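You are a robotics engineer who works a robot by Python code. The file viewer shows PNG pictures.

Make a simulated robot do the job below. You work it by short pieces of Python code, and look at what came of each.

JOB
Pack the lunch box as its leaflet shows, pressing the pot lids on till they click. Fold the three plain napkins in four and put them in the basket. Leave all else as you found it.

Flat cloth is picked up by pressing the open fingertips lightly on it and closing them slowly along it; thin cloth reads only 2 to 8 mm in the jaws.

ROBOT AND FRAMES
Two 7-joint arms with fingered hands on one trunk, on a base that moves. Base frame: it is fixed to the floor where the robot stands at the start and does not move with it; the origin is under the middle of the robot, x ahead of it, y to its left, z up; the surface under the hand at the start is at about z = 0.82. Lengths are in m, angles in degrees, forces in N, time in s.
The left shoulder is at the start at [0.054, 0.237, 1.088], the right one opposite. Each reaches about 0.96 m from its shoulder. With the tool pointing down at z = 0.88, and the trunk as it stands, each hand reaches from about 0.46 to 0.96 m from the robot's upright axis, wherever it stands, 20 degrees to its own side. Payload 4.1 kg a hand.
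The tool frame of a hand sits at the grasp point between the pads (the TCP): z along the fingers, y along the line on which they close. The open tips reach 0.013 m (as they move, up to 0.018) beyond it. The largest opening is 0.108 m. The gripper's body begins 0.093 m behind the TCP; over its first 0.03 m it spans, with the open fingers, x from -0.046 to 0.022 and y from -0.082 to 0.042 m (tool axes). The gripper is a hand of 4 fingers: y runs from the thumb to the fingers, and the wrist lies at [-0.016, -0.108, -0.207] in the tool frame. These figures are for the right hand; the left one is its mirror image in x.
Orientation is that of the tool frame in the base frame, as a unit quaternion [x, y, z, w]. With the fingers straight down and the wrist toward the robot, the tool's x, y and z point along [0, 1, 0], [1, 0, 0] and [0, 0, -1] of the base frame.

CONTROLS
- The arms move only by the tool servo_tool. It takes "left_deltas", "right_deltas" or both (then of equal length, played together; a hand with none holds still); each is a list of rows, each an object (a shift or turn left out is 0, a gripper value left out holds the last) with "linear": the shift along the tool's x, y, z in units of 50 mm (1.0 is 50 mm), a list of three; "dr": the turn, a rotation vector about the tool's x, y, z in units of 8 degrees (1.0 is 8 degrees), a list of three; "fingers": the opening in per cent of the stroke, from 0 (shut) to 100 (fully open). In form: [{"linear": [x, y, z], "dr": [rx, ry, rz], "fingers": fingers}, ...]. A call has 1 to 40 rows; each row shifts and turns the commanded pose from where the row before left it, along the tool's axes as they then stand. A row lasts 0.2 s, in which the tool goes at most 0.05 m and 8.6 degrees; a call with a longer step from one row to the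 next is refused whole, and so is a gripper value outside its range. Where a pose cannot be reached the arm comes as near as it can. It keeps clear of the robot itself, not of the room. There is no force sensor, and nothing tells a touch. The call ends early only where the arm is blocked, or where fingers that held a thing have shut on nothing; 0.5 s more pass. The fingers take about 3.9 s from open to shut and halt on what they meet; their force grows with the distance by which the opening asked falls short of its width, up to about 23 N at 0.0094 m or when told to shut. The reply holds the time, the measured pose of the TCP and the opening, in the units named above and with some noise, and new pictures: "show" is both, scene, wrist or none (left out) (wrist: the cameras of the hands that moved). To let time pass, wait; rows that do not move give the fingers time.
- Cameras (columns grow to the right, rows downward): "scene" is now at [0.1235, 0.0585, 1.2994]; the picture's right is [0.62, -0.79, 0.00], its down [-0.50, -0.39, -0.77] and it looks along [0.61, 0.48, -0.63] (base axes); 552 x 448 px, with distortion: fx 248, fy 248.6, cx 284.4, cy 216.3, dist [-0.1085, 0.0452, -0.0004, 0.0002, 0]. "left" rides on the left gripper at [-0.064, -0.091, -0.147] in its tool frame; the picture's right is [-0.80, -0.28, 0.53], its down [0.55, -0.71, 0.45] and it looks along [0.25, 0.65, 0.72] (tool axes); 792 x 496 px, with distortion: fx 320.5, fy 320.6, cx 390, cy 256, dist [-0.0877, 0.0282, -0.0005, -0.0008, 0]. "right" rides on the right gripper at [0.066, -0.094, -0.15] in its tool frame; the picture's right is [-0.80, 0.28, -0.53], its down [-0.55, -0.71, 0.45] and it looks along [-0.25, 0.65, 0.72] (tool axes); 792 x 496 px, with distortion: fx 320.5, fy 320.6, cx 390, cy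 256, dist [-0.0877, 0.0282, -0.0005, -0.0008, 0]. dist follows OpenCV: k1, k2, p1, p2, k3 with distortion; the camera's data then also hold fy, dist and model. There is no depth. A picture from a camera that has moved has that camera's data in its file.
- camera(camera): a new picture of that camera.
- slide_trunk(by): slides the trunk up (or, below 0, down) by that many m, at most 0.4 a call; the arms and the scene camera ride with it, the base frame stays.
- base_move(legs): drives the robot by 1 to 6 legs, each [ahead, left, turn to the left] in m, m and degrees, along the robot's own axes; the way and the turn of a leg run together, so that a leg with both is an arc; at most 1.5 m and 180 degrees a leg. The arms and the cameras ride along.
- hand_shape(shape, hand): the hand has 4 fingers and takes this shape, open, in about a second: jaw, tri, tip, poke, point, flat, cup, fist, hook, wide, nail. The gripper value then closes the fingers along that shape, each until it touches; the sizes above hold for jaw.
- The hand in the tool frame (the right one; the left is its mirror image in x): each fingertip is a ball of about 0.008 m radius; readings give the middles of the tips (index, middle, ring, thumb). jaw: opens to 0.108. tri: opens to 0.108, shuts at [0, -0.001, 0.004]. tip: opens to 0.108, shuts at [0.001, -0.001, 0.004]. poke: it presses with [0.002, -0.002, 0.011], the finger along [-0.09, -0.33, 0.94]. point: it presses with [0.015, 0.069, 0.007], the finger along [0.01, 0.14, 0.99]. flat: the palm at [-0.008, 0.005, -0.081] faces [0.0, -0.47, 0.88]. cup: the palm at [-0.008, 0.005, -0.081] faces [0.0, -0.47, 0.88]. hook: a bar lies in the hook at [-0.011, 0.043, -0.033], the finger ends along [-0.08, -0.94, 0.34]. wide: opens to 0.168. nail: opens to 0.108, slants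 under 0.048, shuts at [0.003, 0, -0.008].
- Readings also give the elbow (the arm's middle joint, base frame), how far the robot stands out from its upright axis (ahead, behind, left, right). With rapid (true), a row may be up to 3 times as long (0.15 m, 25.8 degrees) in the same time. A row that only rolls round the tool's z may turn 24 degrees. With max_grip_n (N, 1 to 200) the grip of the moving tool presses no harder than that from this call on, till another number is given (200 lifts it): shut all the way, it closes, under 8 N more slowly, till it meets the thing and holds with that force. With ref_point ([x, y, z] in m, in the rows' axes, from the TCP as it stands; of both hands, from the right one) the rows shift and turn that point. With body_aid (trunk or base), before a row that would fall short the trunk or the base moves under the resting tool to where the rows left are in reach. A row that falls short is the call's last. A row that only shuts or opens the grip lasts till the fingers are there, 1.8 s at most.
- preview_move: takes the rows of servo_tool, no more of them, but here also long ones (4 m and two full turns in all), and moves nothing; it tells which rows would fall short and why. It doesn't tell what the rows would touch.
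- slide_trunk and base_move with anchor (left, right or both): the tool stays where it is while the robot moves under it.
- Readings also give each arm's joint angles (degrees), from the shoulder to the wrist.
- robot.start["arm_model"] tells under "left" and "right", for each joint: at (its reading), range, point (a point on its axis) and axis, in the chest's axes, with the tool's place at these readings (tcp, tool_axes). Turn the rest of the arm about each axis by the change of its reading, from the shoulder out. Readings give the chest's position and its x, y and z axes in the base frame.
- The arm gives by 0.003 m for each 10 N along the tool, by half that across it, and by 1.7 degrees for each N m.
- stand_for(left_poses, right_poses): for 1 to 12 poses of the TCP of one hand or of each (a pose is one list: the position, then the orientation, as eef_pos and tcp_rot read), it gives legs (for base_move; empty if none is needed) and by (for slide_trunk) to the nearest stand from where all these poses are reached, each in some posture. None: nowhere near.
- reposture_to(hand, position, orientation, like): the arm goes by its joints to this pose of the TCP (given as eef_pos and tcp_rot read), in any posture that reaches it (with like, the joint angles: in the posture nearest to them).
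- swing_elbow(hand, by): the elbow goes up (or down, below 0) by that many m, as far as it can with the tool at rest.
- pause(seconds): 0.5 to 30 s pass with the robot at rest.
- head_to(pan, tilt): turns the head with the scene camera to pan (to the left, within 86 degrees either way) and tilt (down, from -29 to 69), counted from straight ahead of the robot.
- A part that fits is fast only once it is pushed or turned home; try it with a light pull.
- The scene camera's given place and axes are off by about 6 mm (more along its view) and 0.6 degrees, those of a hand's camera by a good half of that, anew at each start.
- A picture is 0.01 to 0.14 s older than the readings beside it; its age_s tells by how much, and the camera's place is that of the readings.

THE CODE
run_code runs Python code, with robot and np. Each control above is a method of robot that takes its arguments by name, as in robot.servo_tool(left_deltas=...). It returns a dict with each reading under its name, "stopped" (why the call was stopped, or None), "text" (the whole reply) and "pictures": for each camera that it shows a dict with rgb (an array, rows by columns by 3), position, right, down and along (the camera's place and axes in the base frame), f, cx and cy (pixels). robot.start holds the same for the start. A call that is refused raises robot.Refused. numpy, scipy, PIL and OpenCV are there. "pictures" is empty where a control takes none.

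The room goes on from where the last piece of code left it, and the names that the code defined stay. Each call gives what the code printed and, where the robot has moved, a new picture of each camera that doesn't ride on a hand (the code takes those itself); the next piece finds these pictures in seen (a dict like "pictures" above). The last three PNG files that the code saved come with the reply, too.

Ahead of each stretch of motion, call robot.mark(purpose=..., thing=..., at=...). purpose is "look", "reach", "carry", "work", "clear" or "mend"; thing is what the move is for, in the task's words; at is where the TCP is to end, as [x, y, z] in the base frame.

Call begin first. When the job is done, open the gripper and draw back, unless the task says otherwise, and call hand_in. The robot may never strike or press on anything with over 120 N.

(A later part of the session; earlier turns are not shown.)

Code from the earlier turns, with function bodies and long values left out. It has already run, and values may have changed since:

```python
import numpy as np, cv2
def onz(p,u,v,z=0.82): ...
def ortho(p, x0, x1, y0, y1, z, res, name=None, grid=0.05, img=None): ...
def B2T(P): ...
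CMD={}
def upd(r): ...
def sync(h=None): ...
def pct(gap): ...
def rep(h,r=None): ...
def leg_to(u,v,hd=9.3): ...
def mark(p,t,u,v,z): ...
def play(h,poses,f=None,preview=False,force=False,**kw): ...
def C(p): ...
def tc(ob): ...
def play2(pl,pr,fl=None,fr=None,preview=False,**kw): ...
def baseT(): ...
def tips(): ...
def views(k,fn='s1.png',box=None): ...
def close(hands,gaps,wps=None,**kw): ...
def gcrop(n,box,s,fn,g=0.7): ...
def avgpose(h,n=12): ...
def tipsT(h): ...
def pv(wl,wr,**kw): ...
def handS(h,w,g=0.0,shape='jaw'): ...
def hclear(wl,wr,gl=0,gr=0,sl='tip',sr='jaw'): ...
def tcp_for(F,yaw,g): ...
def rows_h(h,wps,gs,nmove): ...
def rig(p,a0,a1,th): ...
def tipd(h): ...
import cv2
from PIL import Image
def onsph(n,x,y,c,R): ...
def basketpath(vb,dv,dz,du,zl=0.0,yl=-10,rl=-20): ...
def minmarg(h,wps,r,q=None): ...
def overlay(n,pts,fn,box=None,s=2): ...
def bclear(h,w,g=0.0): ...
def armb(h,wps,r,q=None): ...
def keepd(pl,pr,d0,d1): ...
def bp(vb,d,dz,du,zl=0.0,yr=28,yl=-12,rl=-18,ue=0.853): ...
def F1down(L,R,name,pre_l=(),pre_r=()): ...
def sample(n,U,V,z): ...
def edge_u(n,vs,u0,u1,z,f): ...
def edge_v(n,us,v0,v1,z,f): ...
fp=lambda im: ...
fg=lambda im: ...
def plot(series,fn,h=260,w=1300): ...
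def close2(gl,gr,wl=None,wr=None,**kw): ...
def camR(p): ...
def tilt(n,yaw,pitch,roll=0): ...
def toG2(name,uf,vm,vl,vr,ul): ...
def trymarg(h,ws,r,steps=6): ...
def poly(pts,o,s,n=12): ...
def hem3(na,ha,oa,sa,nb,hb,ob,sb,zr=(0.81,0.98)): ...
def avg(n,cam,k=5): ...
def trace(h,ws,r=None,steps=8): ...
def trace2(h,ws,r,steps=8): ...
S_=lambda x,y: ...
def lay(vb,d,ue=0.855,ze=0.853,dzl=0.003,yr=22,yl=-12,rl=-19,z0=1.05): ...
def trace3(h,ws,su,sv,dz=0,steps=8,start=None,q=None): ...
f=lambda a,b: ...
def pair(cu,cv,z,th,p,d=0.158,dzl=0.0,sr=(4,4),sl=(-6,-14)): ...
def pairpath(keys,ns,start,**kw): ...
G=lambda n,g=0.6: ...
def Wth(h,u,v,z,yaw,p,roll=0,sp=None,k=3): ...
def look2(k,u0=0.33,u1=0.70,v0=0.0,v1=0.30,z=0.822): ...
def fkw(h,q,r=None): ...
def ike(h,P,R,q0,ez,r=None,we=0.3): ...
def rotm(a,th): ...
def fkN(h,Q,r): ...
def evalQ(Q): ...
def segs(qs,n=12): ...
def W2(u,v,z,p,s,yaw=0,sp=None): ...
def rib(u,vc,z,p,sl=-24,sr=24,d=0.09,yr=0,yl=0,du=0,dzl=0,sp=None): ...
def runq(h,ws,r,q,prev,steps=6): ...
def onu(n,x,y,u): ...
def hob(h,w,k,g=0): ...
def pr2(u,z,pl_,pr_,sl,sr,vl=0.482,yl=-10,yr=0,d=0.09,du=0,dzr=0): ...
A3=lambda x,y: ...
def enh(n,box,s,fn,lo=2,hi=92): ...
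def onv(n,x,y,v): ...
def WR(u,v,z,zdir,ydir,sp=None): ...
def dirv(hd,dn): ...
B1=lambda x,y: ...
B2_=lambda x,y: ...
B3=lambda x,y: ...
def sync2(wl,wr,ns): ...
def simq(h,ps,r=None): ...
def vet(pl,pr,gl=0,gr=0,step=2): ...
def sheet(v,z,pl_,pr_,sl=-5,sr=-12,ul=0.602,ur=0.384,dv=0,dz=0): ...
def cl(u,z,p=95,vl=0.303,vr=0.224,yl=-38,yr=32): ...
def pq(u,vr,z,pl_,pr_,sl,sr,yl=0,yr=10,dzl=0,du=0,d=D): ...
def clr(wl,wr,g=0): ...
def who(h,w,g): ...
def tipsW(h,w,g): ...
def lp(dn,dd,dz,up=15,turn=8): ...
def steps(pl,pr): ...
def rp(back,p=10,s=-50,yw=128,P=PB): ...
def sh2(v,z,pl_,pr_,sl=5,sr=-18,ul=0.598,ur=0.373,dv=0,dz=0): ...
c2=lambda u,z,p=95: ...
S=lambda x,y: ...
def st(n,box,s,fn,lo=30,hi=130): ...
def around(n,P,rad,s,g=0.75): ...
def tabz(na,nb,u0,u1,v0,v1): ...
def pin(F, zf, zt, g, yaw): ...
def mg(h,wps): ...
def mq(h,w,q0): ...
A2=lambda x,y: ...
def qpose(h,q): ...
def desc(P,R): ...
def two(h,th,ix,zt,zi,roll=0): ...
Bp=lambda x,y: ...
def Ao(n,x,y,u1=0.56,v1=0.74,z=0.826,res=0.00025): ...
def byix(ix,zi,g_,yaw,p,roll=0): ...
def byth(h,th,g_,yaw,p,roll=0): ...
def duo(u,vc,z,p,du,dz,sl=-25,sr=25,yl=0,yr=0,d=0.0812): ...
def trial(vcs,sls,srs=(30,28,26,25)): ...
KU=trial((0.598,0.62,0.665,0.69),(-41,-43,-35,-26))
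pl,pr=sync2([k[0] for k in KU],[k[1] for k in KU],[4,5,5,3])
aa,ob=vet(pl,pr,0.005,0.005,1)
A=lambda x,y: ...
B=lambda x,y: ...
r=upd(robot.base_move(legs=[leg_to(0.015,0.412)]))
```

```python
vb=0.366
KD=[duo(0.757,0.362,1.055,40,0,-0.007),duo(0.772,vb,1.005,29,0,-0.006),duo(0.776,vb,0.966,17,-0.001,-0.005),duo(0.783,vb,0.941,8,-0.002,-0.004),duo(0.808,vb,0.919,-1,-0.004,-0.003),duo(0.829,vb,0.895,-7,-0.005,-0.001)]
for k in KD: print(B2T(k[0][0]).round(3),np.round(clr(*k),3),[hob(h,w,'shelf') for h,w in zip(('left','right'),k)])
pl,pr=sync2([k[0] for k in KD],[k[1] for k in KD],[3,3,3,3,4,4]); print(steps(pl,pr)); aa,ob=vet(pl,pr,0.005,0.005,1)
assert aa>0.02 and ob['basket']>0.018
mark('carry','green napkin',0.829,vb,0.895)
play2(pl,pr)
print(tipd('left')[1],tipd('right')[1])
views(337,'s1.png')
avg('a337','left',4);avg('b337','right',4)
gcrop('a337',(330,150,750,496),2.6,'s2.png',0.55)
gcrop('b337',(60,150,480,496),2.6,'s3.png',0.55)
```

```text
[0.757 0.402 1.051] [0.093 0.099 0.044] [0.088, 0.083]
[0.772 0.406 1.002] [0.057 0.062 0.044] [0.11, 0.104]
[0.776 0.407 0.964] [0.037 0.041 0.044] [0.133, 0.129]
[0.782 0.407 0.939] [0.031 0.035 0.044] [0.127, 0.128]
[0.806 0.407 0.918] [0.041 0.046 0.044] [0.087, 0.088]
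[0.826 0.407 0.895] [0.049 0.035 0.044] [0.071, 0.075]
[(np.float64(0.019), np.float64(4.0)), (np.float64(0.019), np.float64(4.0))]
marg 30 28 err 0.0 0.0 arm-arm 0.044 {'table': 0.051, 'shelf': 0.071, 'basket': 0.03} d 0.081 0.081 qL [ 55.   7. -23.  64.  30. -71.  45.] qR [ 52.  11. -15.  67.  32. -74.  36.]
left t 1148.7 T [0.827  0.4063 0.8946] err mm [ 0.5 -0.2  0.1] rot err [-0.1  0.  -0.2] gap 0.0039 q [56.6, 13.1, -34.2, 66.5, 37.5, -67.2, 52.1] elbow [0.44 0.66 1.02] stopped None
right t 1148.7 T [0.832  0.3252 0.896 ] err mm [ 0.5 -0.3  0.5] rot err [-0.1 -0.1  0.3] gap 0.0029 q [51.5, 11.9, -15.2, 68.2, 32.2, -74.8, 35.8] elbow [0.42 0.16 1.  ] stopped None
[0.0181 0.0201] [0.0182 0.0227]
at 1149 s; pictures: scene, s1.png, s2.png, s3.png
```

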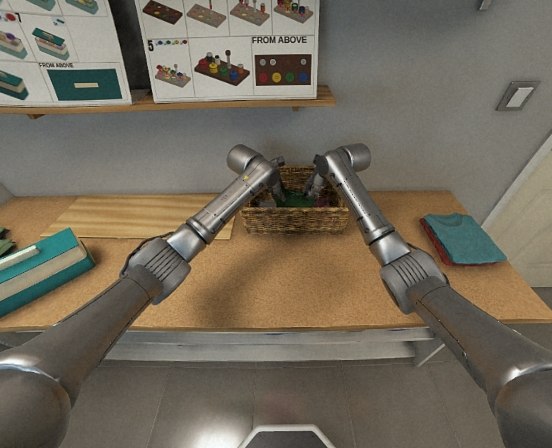

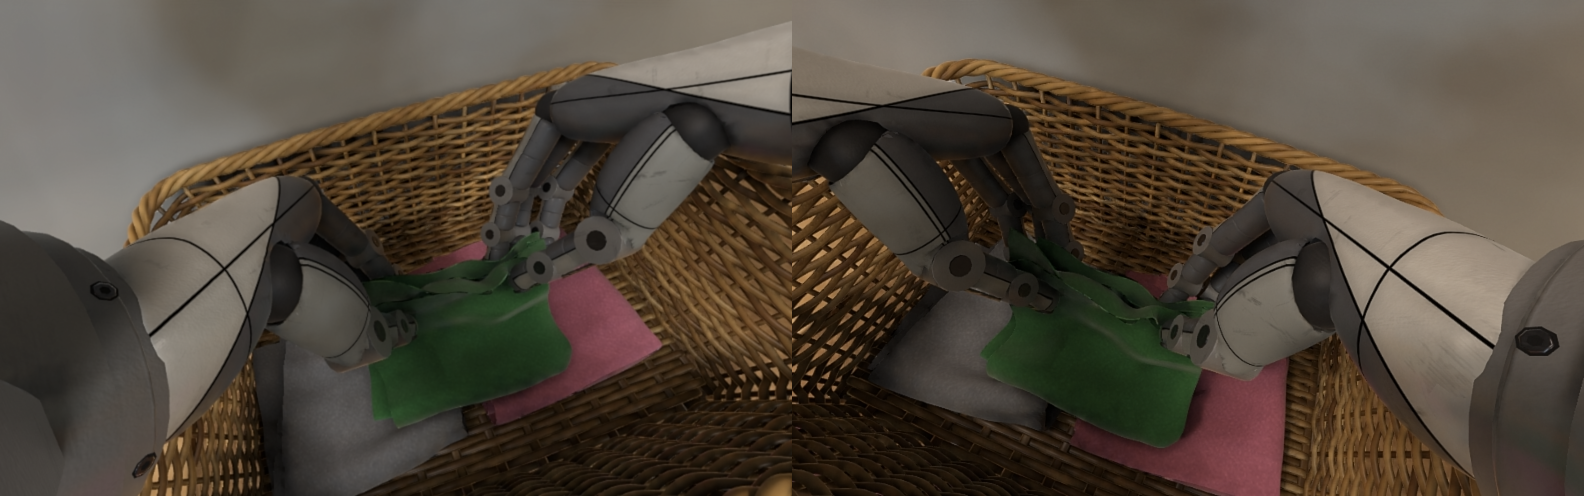

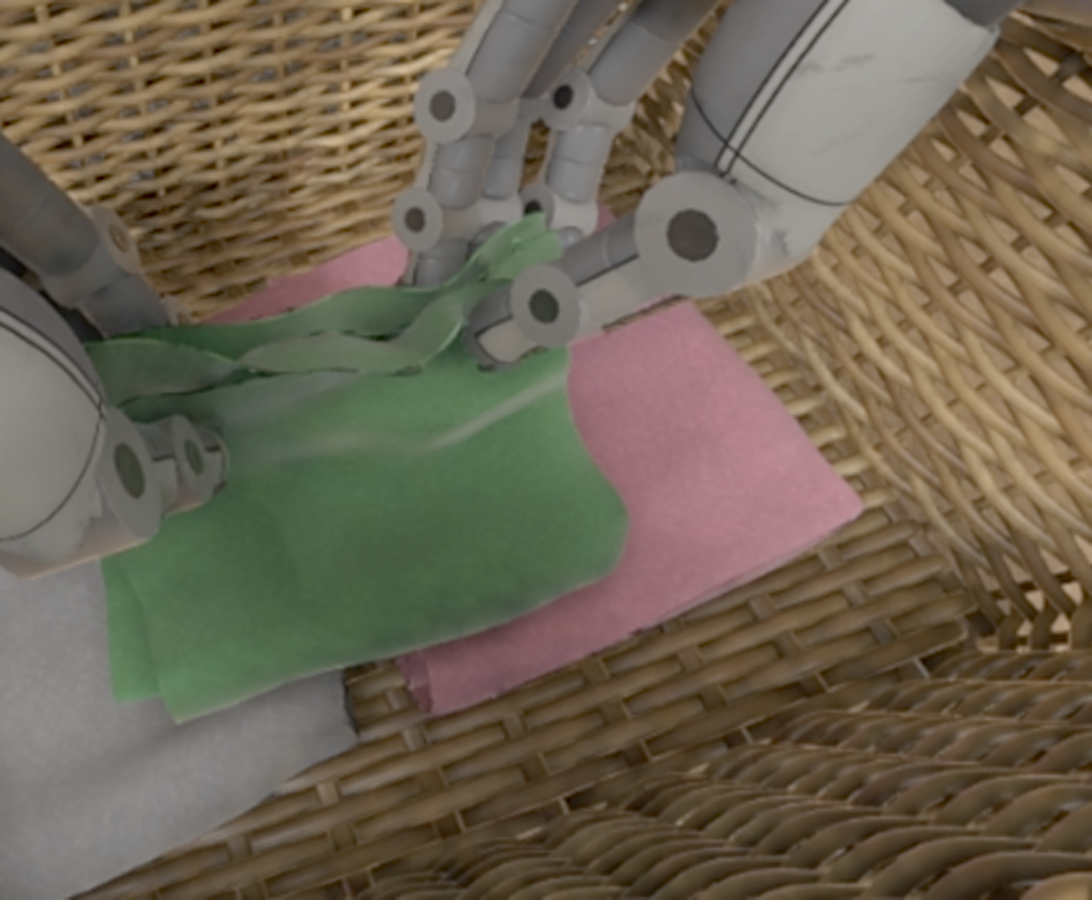

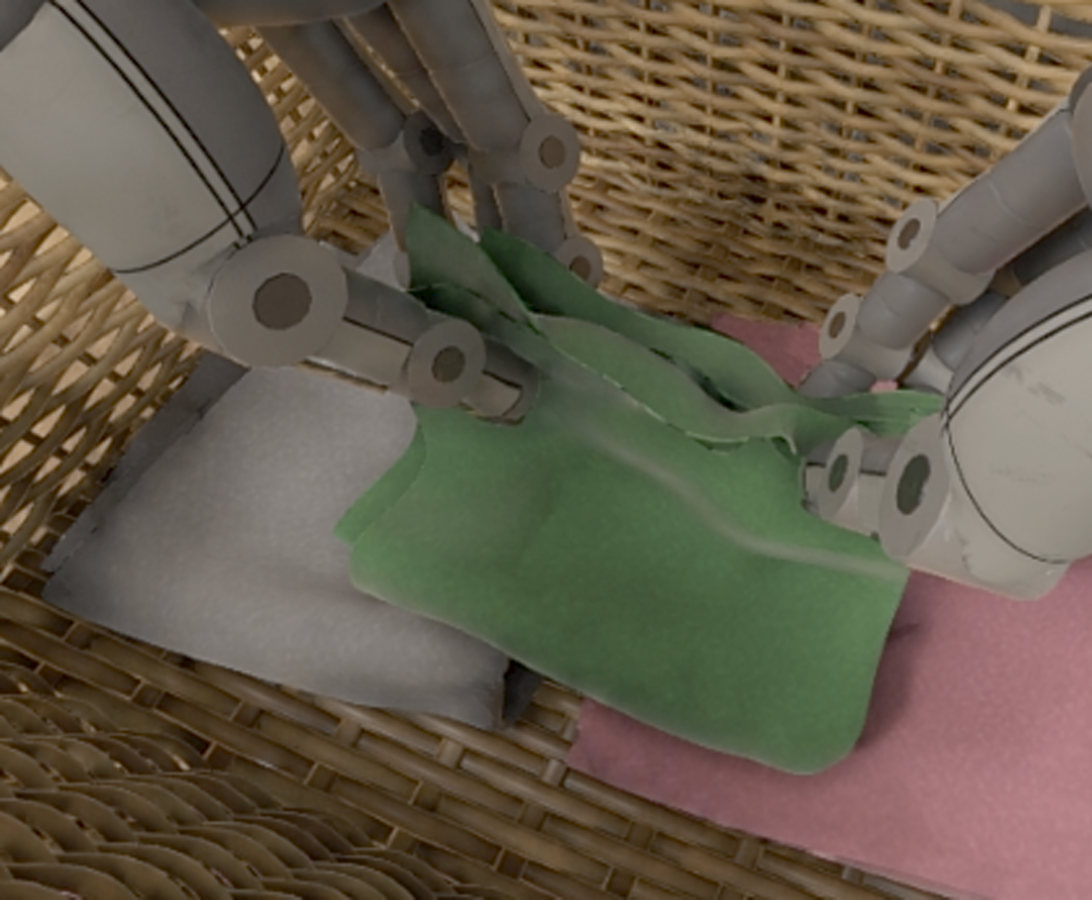

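```python
KD=[duo(0.839,vb,0.879,-10,-0.006,0),duo(0.844,vb,0.869,-11,-0.006,0)]
KO=[duo(0.846,vb,0.870,-9,-0.006,0,d=0.083),duo(0.849,vb,0.876,-6,-0.005,0,d=0.085),duo(0.853,vb,0.912,2,-0.003,0,d=0.09),duo(0.835,vb,0.972,10,0,0,-24,24,d=0.10)]
for k in KD: print(np.round(clr(*k),3),who('left',k[0],0),who('right',k[1],0))
for k in KO: print(np.round(clr(*k,0.026),3),who('left',k[0],0.026),who('right',k[1],0.026),[hob(h,w,'shelf',0.026) for h,w in zip(('left','right'),k)])
pl,pr=sync2([k[0] for k in KD],[k[1] for k in KD],[3,3]); aa,ob=vet(pl,pr,0.005,0.005,1)
assert ob['basket']>0.015
mark('carry','green napkin',0.844,vb,0.869)
play2(pl,pr)
avg('a338','left',4);avg('b338','right',4)
gcrop('a338',(330,150,750,496),2.6,'s2.png',0.55)
gcrop('b338',(60,150,480,496),2.6,'s3.png',0.55)
print(tipsT('left'),tipsT('right'))
```

```text
[0.037 0.031 0.044] (0.037, 14, [0.93, 0.41, 0.9], 0.853) (0.031, 8, [0.86, 0.2, 0.94], 0.853)
[0.03  0.025 0.044] (0.03, 14, [0.93, 0.41, 0.88], 0.843) (0.025, 14, [0.93, 0.32, 0.88], 0.843)
[0.021 0.015 0.046] (0.021, 14, [0.93, 0.41, 0.88], 0.842) (0.015, 22, [0.93, 0.28, 0.87], 0.842) [0.081, 0.086]
[0.02  0.015 0.048] (0.02, 18, [0.93, 0.43, 0.88], 0.849) (0.015, 22, [0.93, 0.28, 0.88], 0.849) [0.082, 0.087]
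[0.023 0.02  0.053] (0.023, 22, [0.94, 0.46, 0.91], 0.888) (0.02, 22, [0.94, 0.27, 0.91], 0.888) [0.072, 0.078]
[0.059 0.059 0.057] (0.059, 23, [0.94, 0.45, 0.94], 0.952) (0.059, 23, [0.94, 0.29, 0.94], 0.952) [0.071, 0.08]
marg 34 34 err 0.0 0.0 arm-arm 0.044 {'table': 0.025, 'shelf': 0.072, 'basket': 0.023} d 0.081 0.081 qL [ 61.  11. -34.  54.  42. -64.  47.] qR [ 56.  11. -16.  55.  35. -71.  33.]
left t 1150.7 T [0.8418 0.4066 0.869 ] err mm [0.8 0.1 0. ] rot err [ 0.   0.2 -0.1] gap 0.0039 q [60.8, 10.6, -34.3, 53.8, 42.3, -64.4, 47.4] elbow [0.45 0.64 1.04] stopped None
right t 1150.7 T [0.8479 0.3254 0.8694] err mm [ 0.9 -0.1  0.4] rot err [ 0.1 -0.2 -0.1] gap 0.0029 q [56.0, 10.9, -15.6, 55.7, 35.1, -71.2, 33.1] elbow [0.44 0.17 1.02] stopped None
[[0.8504 0.3973 0.8669]
 [0.8496 0.4142 0.861 ]
 [0.8434 0.4317 0.8565]
 [0.8343 0.4048 0.87  ]] [[0.857  0.3359 0.8683]
 [0.8583 0.3178 0.8596]
 [0.8518 0.3008 0.8559]
 [0.8405 0.3281 0.8694]]
at 1151 s; pictures: scene, s2.png, s3.png
```

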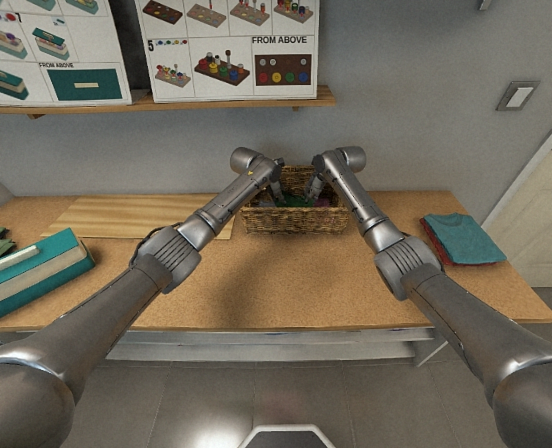

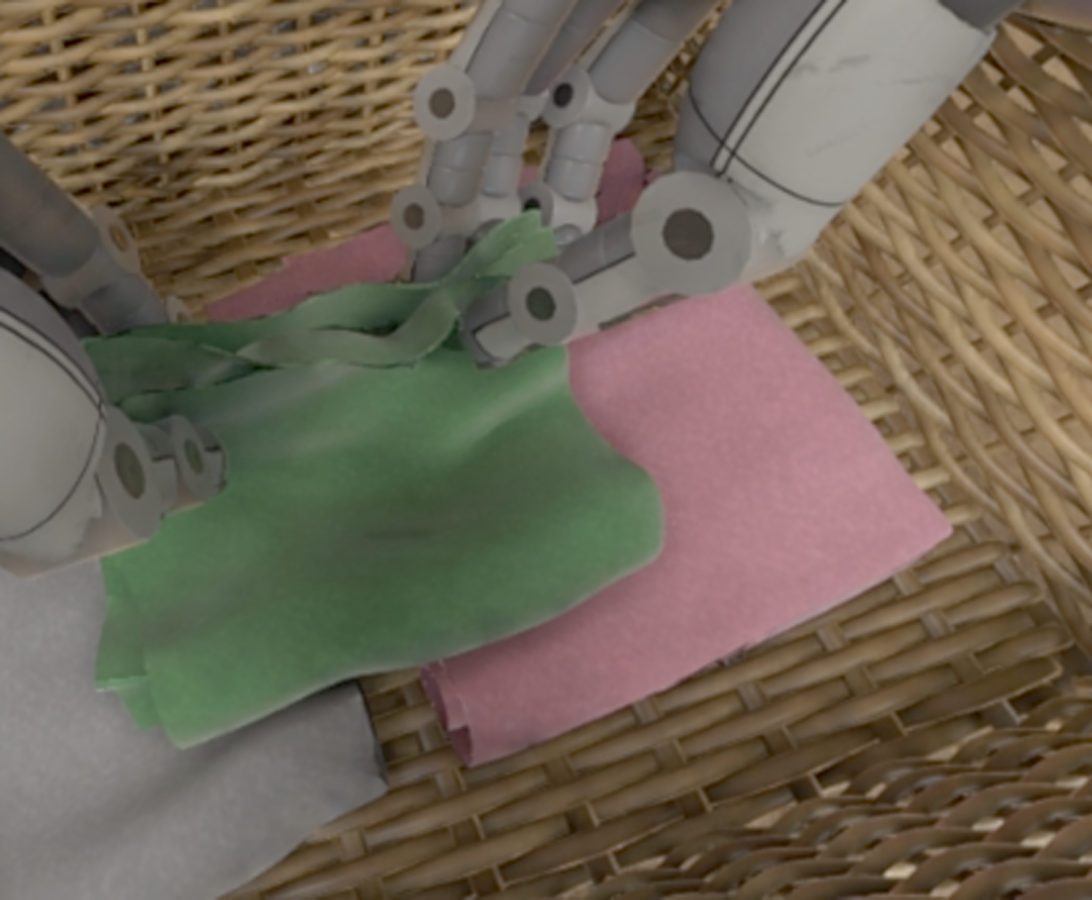

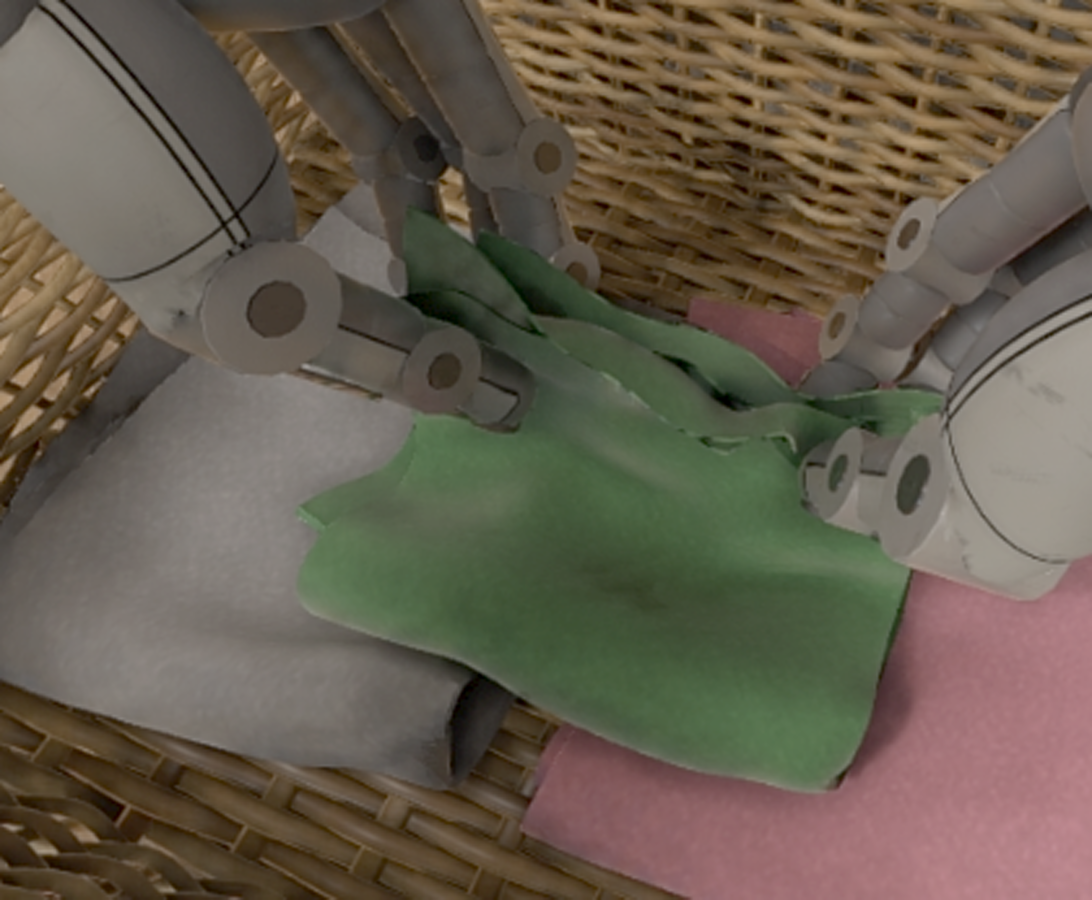

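```python
KO=[duo(0.847,vb,0.871,-9,-0.004,0,d=0.083),duo(0.852,vb,0.880,-5,0.0,0,d=0.085),duo(0.858,vb,0.915,3,0.004,0,d=0.088),duo(0.835,vb,0.975,10,0,0,-24,24,d=0.10)]
pl,pr=sync2([k[0] for k in KO],[k[1] for k in KO],[5,3,5,4])
gs=np.interp(np.arange(1,18),[0,5,17],[0.004,0.026,0.026]); g=[pct(x) for x in gs]
print(steps(pl,pr)); aa,ob=vet(pl,pr,0.026,0.026,1)
assert ob['basket']>0.012
mark('clear','green napkin',0.835,vb,0.975)
play2(pl,pr,g,g)
views(339,'s1.png')
avg('a339','left',5);avg('b339','right',5)
gcrop('a339',(330,150,750,496),2.6,'s2.png',0.55)
gcrop('b339',(60,150,480,496),2.6,'s3.png',0.55)
```

```text
[(np.float64(0.02), np.float64(1.8)), (np.float64(0.02), np.float64(1.8))]
marg 34 34 err 0.0 0.0 arm-arm 0.044 {'table': 0.023, 'shelf': 0.056, 'basket': 0.013} d 0.081 0.1 qL [ 53.  17. -34.  81.  25. -64.  56.] qR [ 47.  14. -15.  84.  24. -71.  37.]
left t 1155.2 T [0.8353 0.4152 0.9751] err mm [ 0.3 -0.8  0.1] rot err [ 0.   0.1 -0.4] gap 0.0249 q [53.9, 16.8, -34.2, 81.0, 25.3, -64.3, 55.8] elbow [0.43 0.69 1.01] stopped None
right t 1155.2 T [0.8352 0.3156 0.9747] err mm [ 0.2 -0.4 -0.3] rot err [ 0.  0. -0.] gap 0.0257 q [47.3, 13.6, -14.6, 84.3, 24.4, -71.0, 36.6] elbow [0.4  0.14 0.98] stopped None
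at 1155 s; pictures: scene, s1.png, s2.png, s3.png
```

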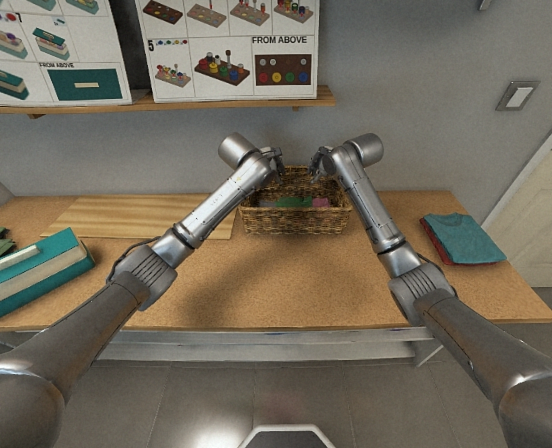

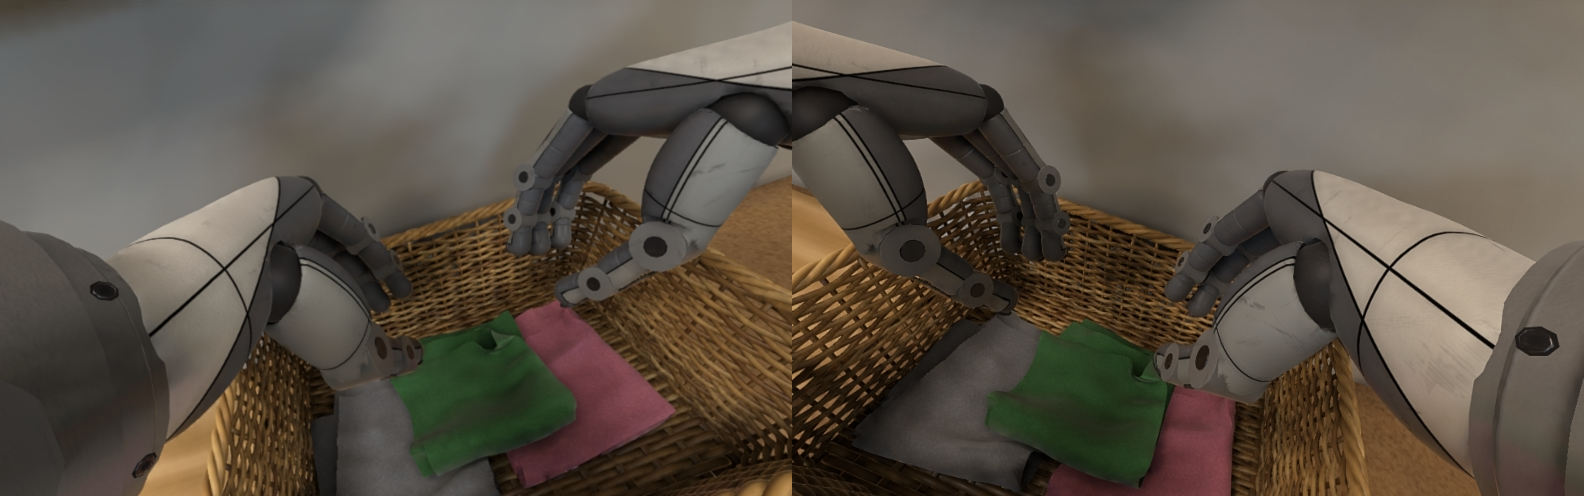

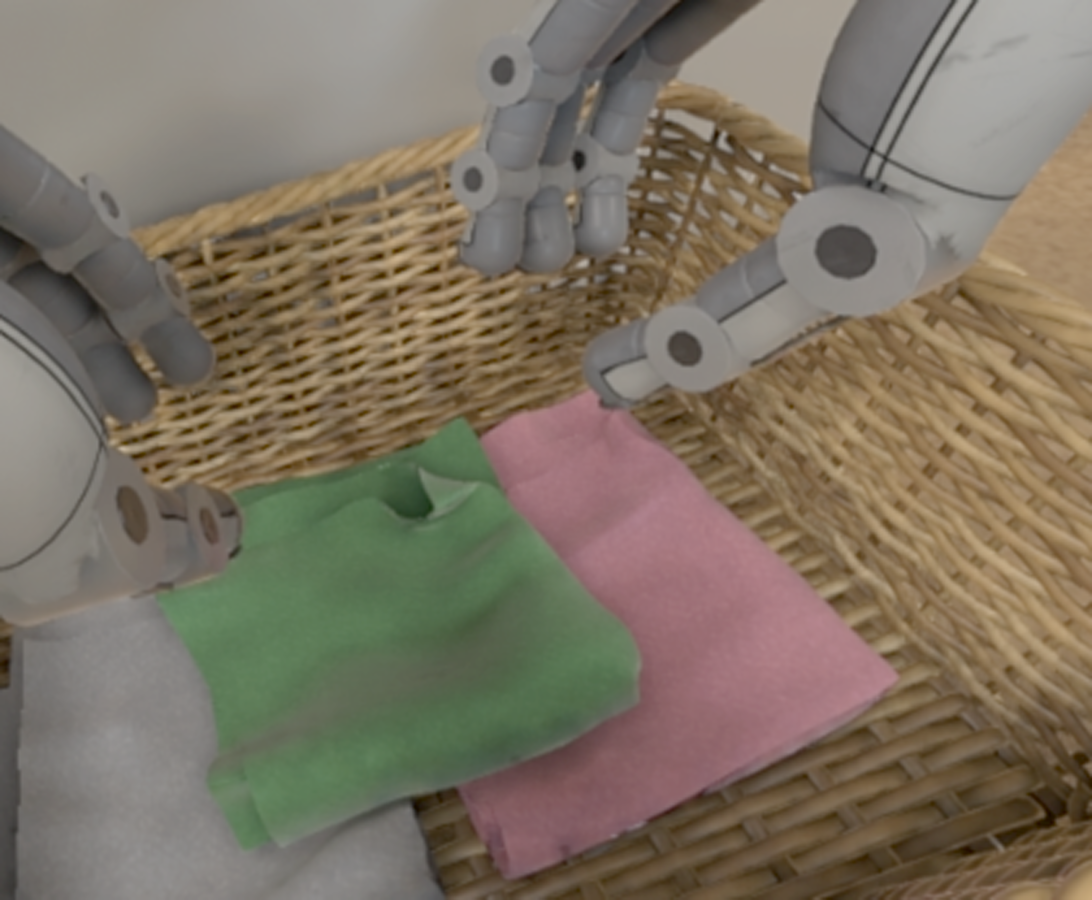

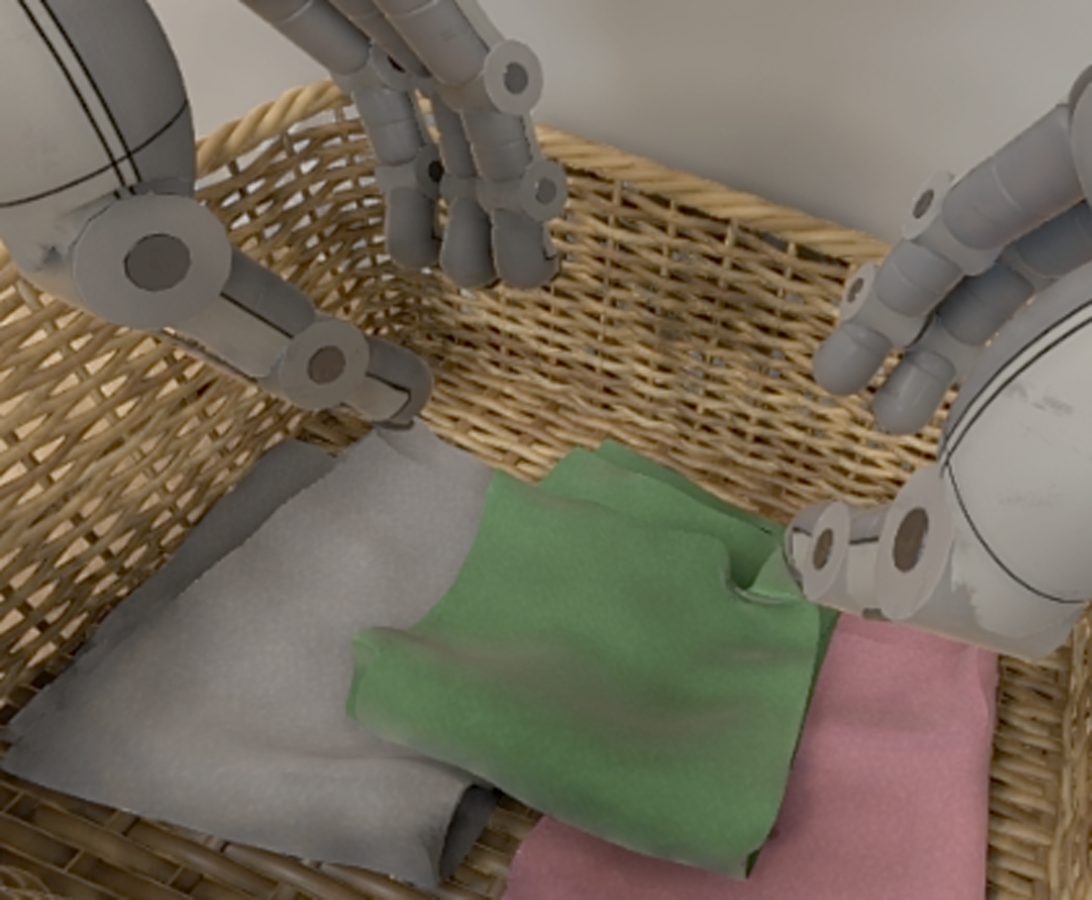

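```python
B=lambda x,y:('b339',60+x/2.6,150+y/2.6); A=lambda x,y:('a339',330+x/2.6,150+y/2.6)
for nm,p in [('OB',(493,470)),('IB',(580,447)),('OT',(608,438))]: print(nm,[onz(C('b339'),*B(*p)[1:],z).round(3) for z in (0.848,0.858)])
for nm,a,b in [('OB',(157,597),(493,470)),('dimple',(432,517),(748,592)),('spineL',(280,845),(356,722)),('spineR',(637,700),(746,876)),('innerL',(208,775),(355,635))]:
    print(nm,end=' '); tc([A(*a),B(*b)])
a=ortho(C('a339'),0.72,0.93,0.2,0.55,0.852,0.0004,'s1.png',0.05,img=G('a339'))
b=ortho(C('b339'),0.72,0.93,0.2,0.55,0.852,0.0004,'s2.png',0.05,img=G('b339'))
gcrop('b339',(220,300,400,420),6,'s3.png',0.55)
```

```text
OB [array([0.872, 0.438, 0.848]), array([0.866, 0.433, 0.858])]
IB [array([0.893, 0.415, 0.848]), array([0.887, 0.411, 0.858])]
OT [array([0.902, 0.407, 0.848]), array([0.895, 0.404, 0.858])]
OB [0.8659 0.4337 0.8562] [array([-0.3, -0.9]), array([-0.4,  0.9])]
dimple [0.856  0.3347 0.8588] [array([-0. , -0.1]), array([-0. ,  0.1])]
spineL [0.7789 0.4202 0.8601] [array([-0. , -0.1]), array([-0. ,  0.1])]
spineR [0.7818 0.3071 0.8497] [array([0., 0.]), array([ 0., -0.])]
innerL [0.7987 0.4331 0.8667] [array([0.8, 2.2]), array([ 1.1, -2.2])]
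at 1155 s; pictures: s1.png, s2.png, s3.png
```

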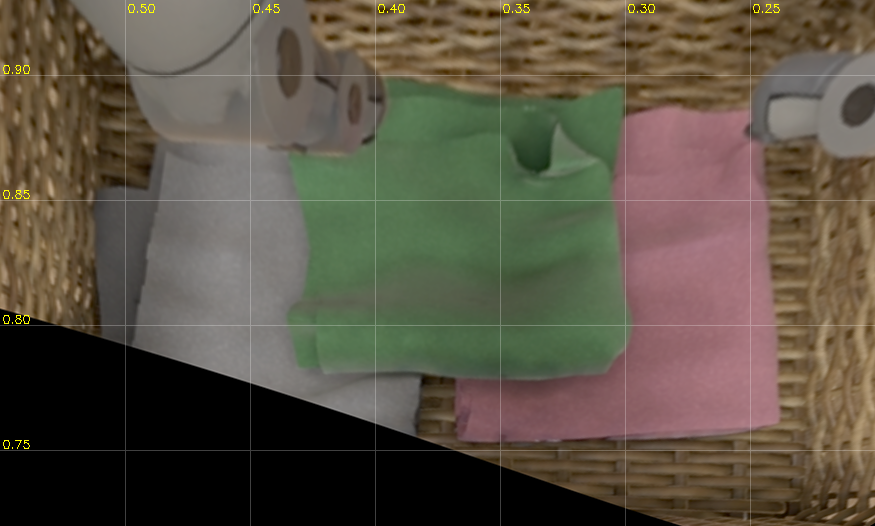

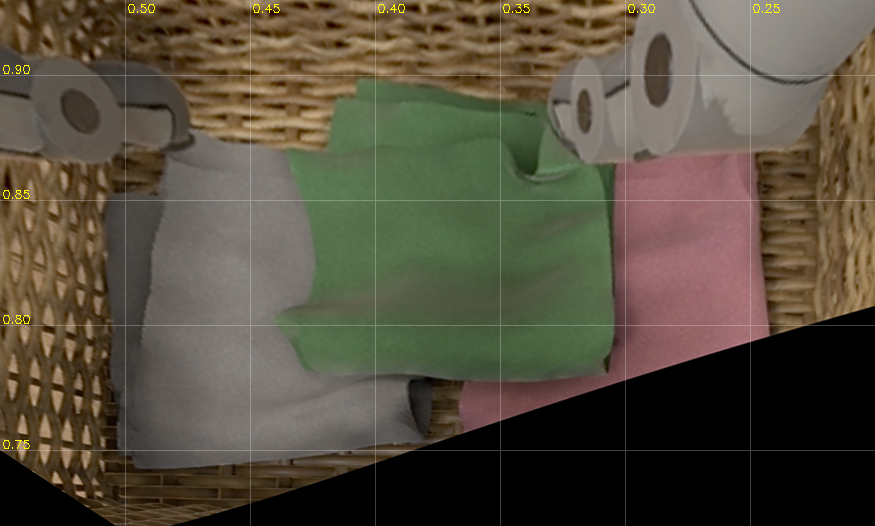

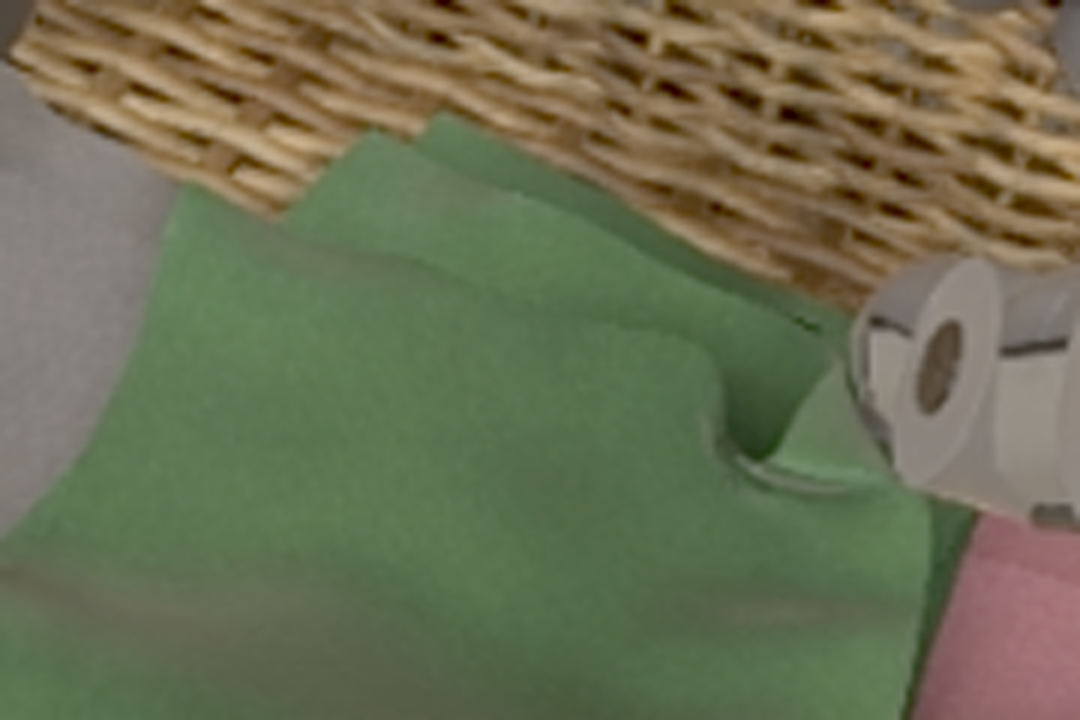

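```python
KL=[W2(0.826,0.412,0.93,4,-10,-10),W2(0.824,0.408,0.88,0,2,-15),W2(0.824,0.408,0.857,0,4,-15),W2(0.835,0.4015,0.857,0,4,-15)]
KR=[W2(0.825,0.295,0.985,12,26,0)]+[W2(0.82,0.285,0.99,12,27,0)]*3
for a,b in zip(KL,KR): print(np.round(clr(a,b,0.01),3),tipsW('left',a,0).round(3).tolist())
pl,pr=sync2(KL,KR,[4,4,3,4]); print(steps(pl,pr)); aa,ob=vet(pl,pr,0.01,0.026,1)
gl=[0.02,0.014,0.007,0]+[0]*11
play2(pl,pr,[pct(x) for x in gl],None,preview=True)
```

```text
[0.052 0.056 0.068] [[0.832, 0.401, 0.928], [0.836, 0.42, 0.925], [0.839, 0.438, 0.926], [0.817, 0.412, 0.927]]
[0.044 0.05  0.079] [[0.829, 0.397, 0.876], [0.834, 0.416, 0.876], [0.839, 0.433, 0.881], [0.815, 0.409, 0.877]]
[0.037 0.05  0.082] [[0.829, 0.398, 0.852], [0.834, 0.416, 0.854], [0.839, 0.433, 0.859], [0.815, 0.41, 0.854]]
[0.031 0.05  0.072] [[0.84, 0.391, 0.852], [0.845, 0.409, 0.854], [0.85, 0.426, 0.859], [0.826, 0.403, 0.854]]
[(np.float64(0.014), np.float64(4.3)), (np.float64(0.008), np.float64(0.7))]
marg 33 37 err 0.0 0.0 arm-arm 0.06 {'table': 0.026, 'shelf': 0.05, 'basket': 0.031} d 0.106 0.181 qL [ 62.  10. -50.  58.  28. -64.  39.] qR [ 44.  16. -11.  90.  28. -71.  35.]
['every row is in reach', 'left fingertips at the last pose, as now bent (base frame): [[0.778, 0.52, 0.852], [0.78, 0.538, 0.854], [0.784, 0.556, 0.859], [0.739, 0.534, 0.854]]']
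at 1155 s; pictures: scene
```

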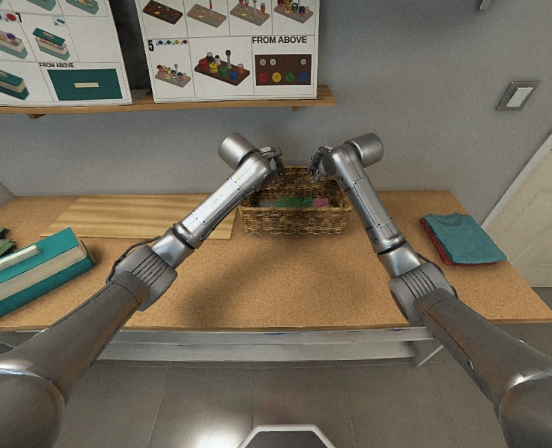

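```python
mark('mend','green napkin',0.835,0.4015,0.857)
play2(pl,pr,[pct(x) for x in gl],None)
avg('a340','left',5);avg('b340','right',5)
gcrop('b340',(0,200,440,496),2.8,'s3.png',0.55)
gcrop('a340',(330,150,750,496),2.6,'s1.png',0.55)
b=ortho(C('b340'),0.72,0.93,0.2,0.55,0.852,0.0004,'s2.png',0.05,img=G('b340'))
print(tipsT('left'))
```

```text
left t 1158.8 T [0.8348 0.4006 0.8576] err mm [-0.2 -0.9  0.6] rot err [0.1 0.2 0. ] gap 0.0 q [61.9, 9.9, -49.7, 58.0, 27.3, -65.2, 38.3] elbow [0.45 0.63 1.04] stopped None
right t 1158.8 T [0.8203 0.2849 0.9896] err mm [ 0.3 -0.1 -0.4] rot err [-0.1  0.1  0.3] gap 0.0257 q [44.1, 16.4, -11.3, 90.3, 28.6, -71.8, 34.8] elbow [0.39 0.11 0.97] stopped None
[[0.838  0.3901 0.8506]
 [0.8377 0.4101 0.8555]
 [0.8453 0.4268 0.8589]
 [0.8327 0.3987 0.8563]]
at 1159 s; pictures: scene, s3.png, s1.png, s2.png
```

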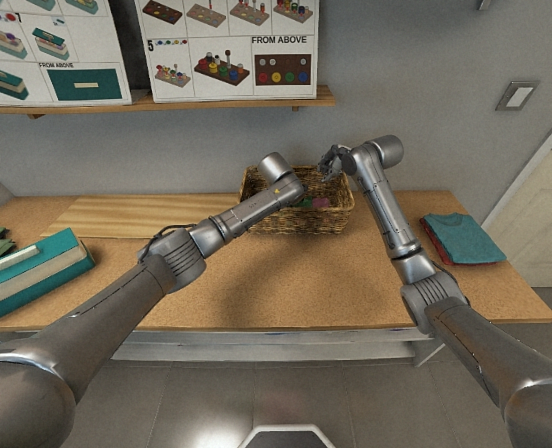

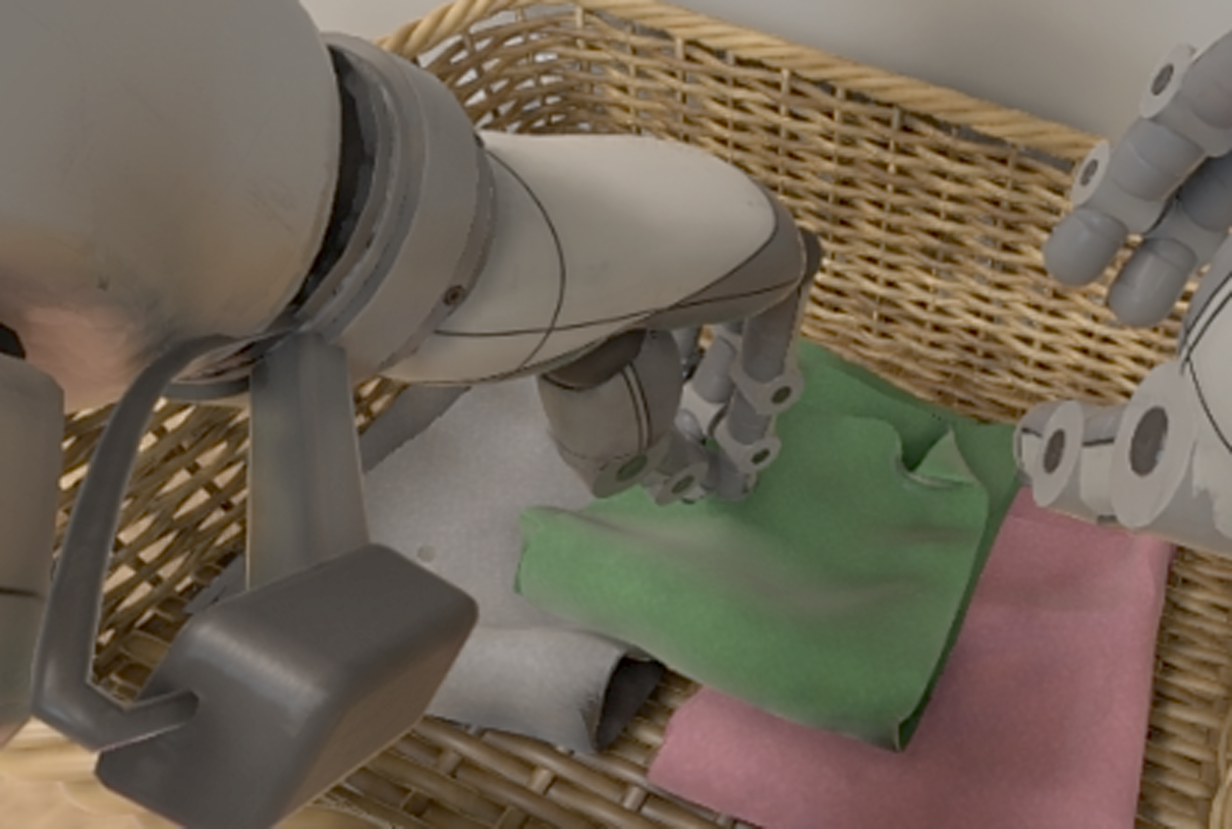

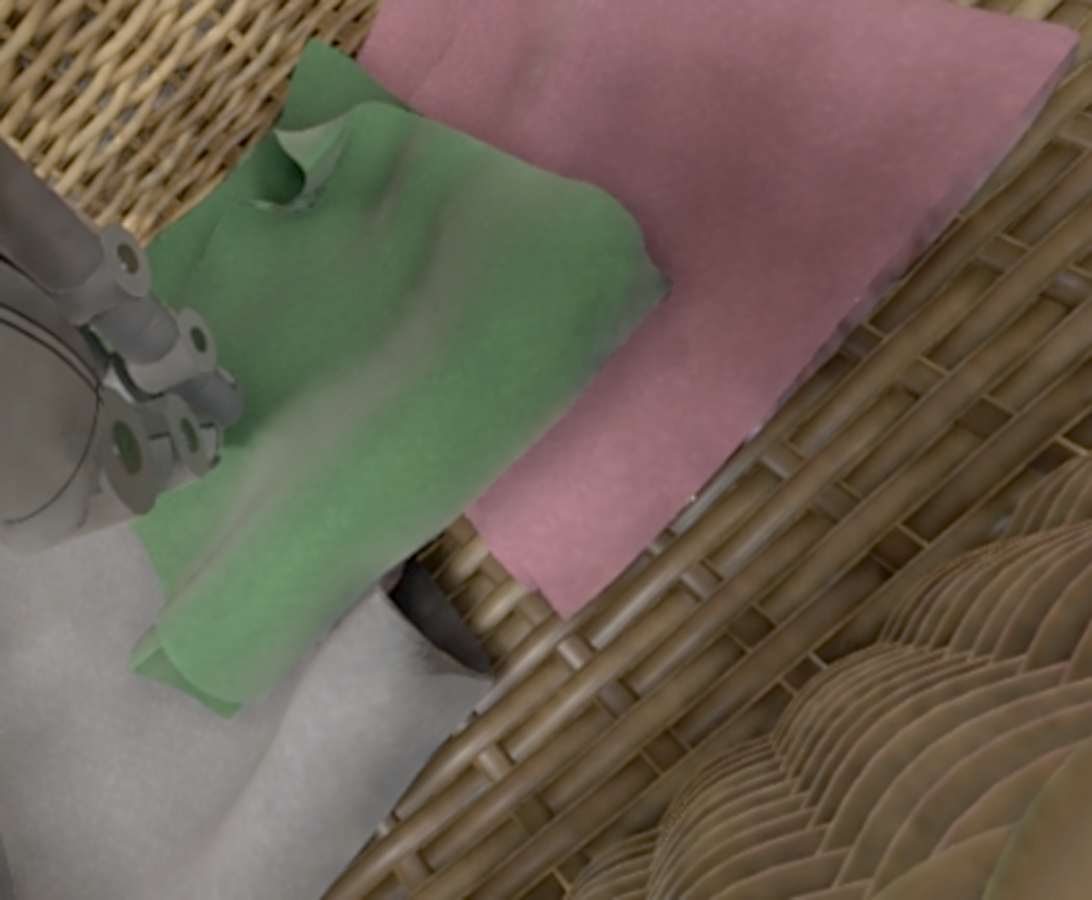

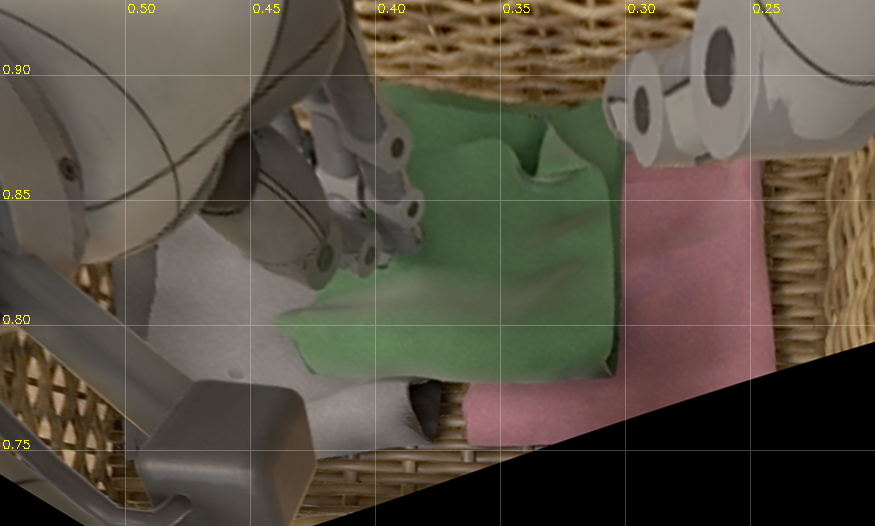

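```python
w=W2(0.834,0.402,0.850,0,2,-15)
pl,pr=sync2([w],[CMD['right']+(None,)],[3])
play('left',pl); print(tipsT('left'))
avg('a341','left',3); gcrop('a341',(330,150,750,496),2.6,'s1.png',0.55)
```

```text
left t 1160.1 T [0.8337 0.4007 0.8508] err mm [-0.3 -1.3  0.8] rot err [0.  0.3 0. ] gap 0.0 q [61.1, 10.1, -48.8, 58.0, 28.3, -63.9, 38.0] elbow [0.45 0.63 1.04] stopped None
[[0.8331 0.3902 0.8458]
 [0.8368 0.4096 0.8488]
 [0.8417 0.4272 0.8519]
 [0.8283 0.3999 0.8499]]
at 1160 s; pictures: scene, s1.png
```

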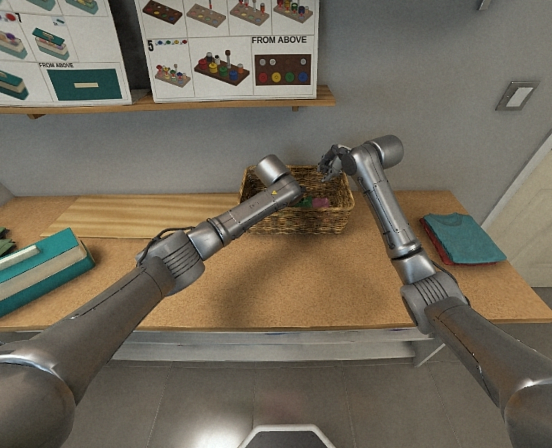

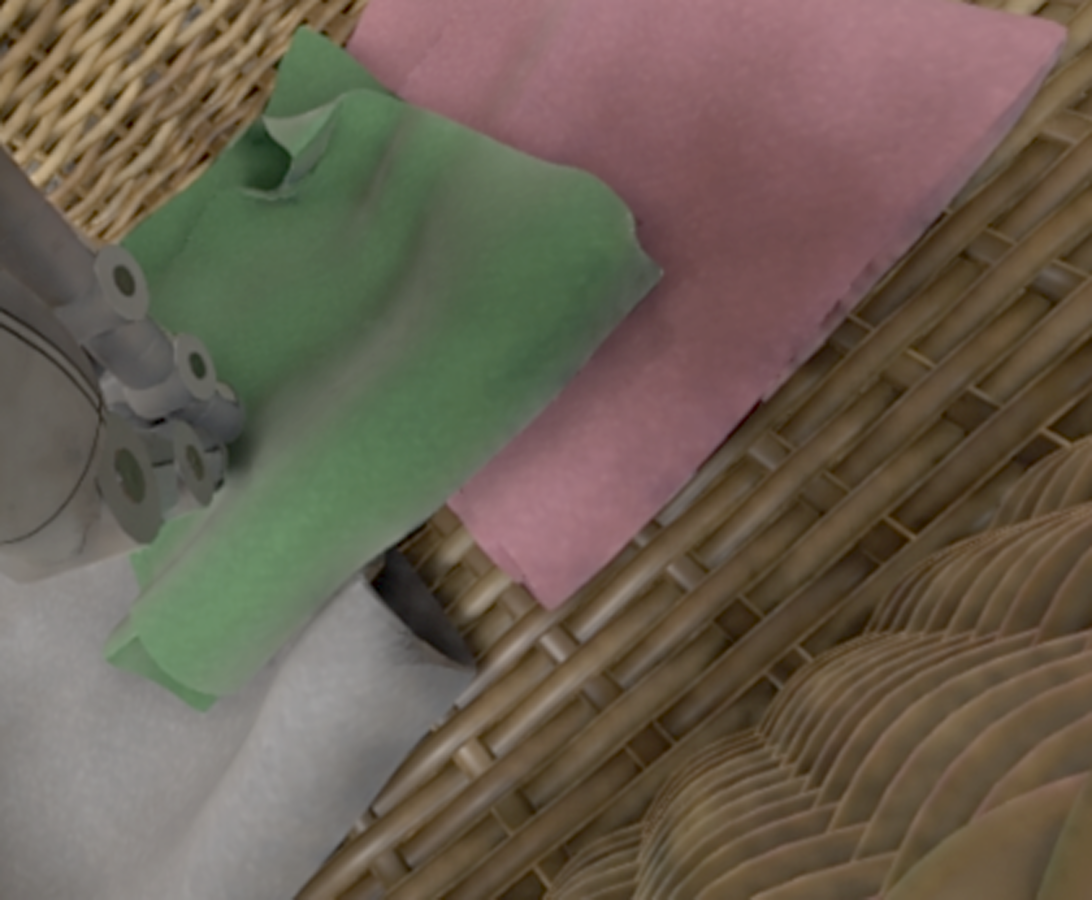

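```python
avg('b341','right',4)
w=W2(0.845,0.3965,0.8485,0,2,-15)
pl,pr=sync2([w],[CMD['right']+(None,)],[4])
mark('mend','green napkin',0.845,0.3965,0.8485)
play('left',pl); print(tipsT('left'))
avg('a342','left',4); avg('b342','right',4); gcrop('a342',(330,150,750,496),2.6,'s1.png',0.55)
a=ortho(C('b341'),0.72,0.93,0.25,0.53,0.85,0.0004,None,0,img=G('b341')); b=ortho(C('b342'),0.72,0.93,0.25,0.53,0.85,0.0004,None,0,img=G('b342'))
Image.fromarray(np.hstack([a,b])).save('s2.png')
Image.fromarray(np.clip(np.abs(a.astype(int)-b.astype(int))*4,0,255).astype(np.uint8)).save('s3.png')
```

```text
left t 1161.5 T [0.8449 0.396  0.8486] err mm [-0.1 -0.5  0.1] rot err [0.  0.3 0. ] gap 0.0 q [63.1, 8.3, -49.1, 52.6, 29.5, -61.3, 36.7] elbow [0.45 0.61 1.05] stopped None
[[0.8464 0.383  0.8442]
 [0.8474 0.4062 0.8464]
 [0.8518 0.4228 0.8497]
 [0.8461 0.3929 0.8481]]
at 1183 s; pictures: scene, s1.png, s2.png, s3.png
```

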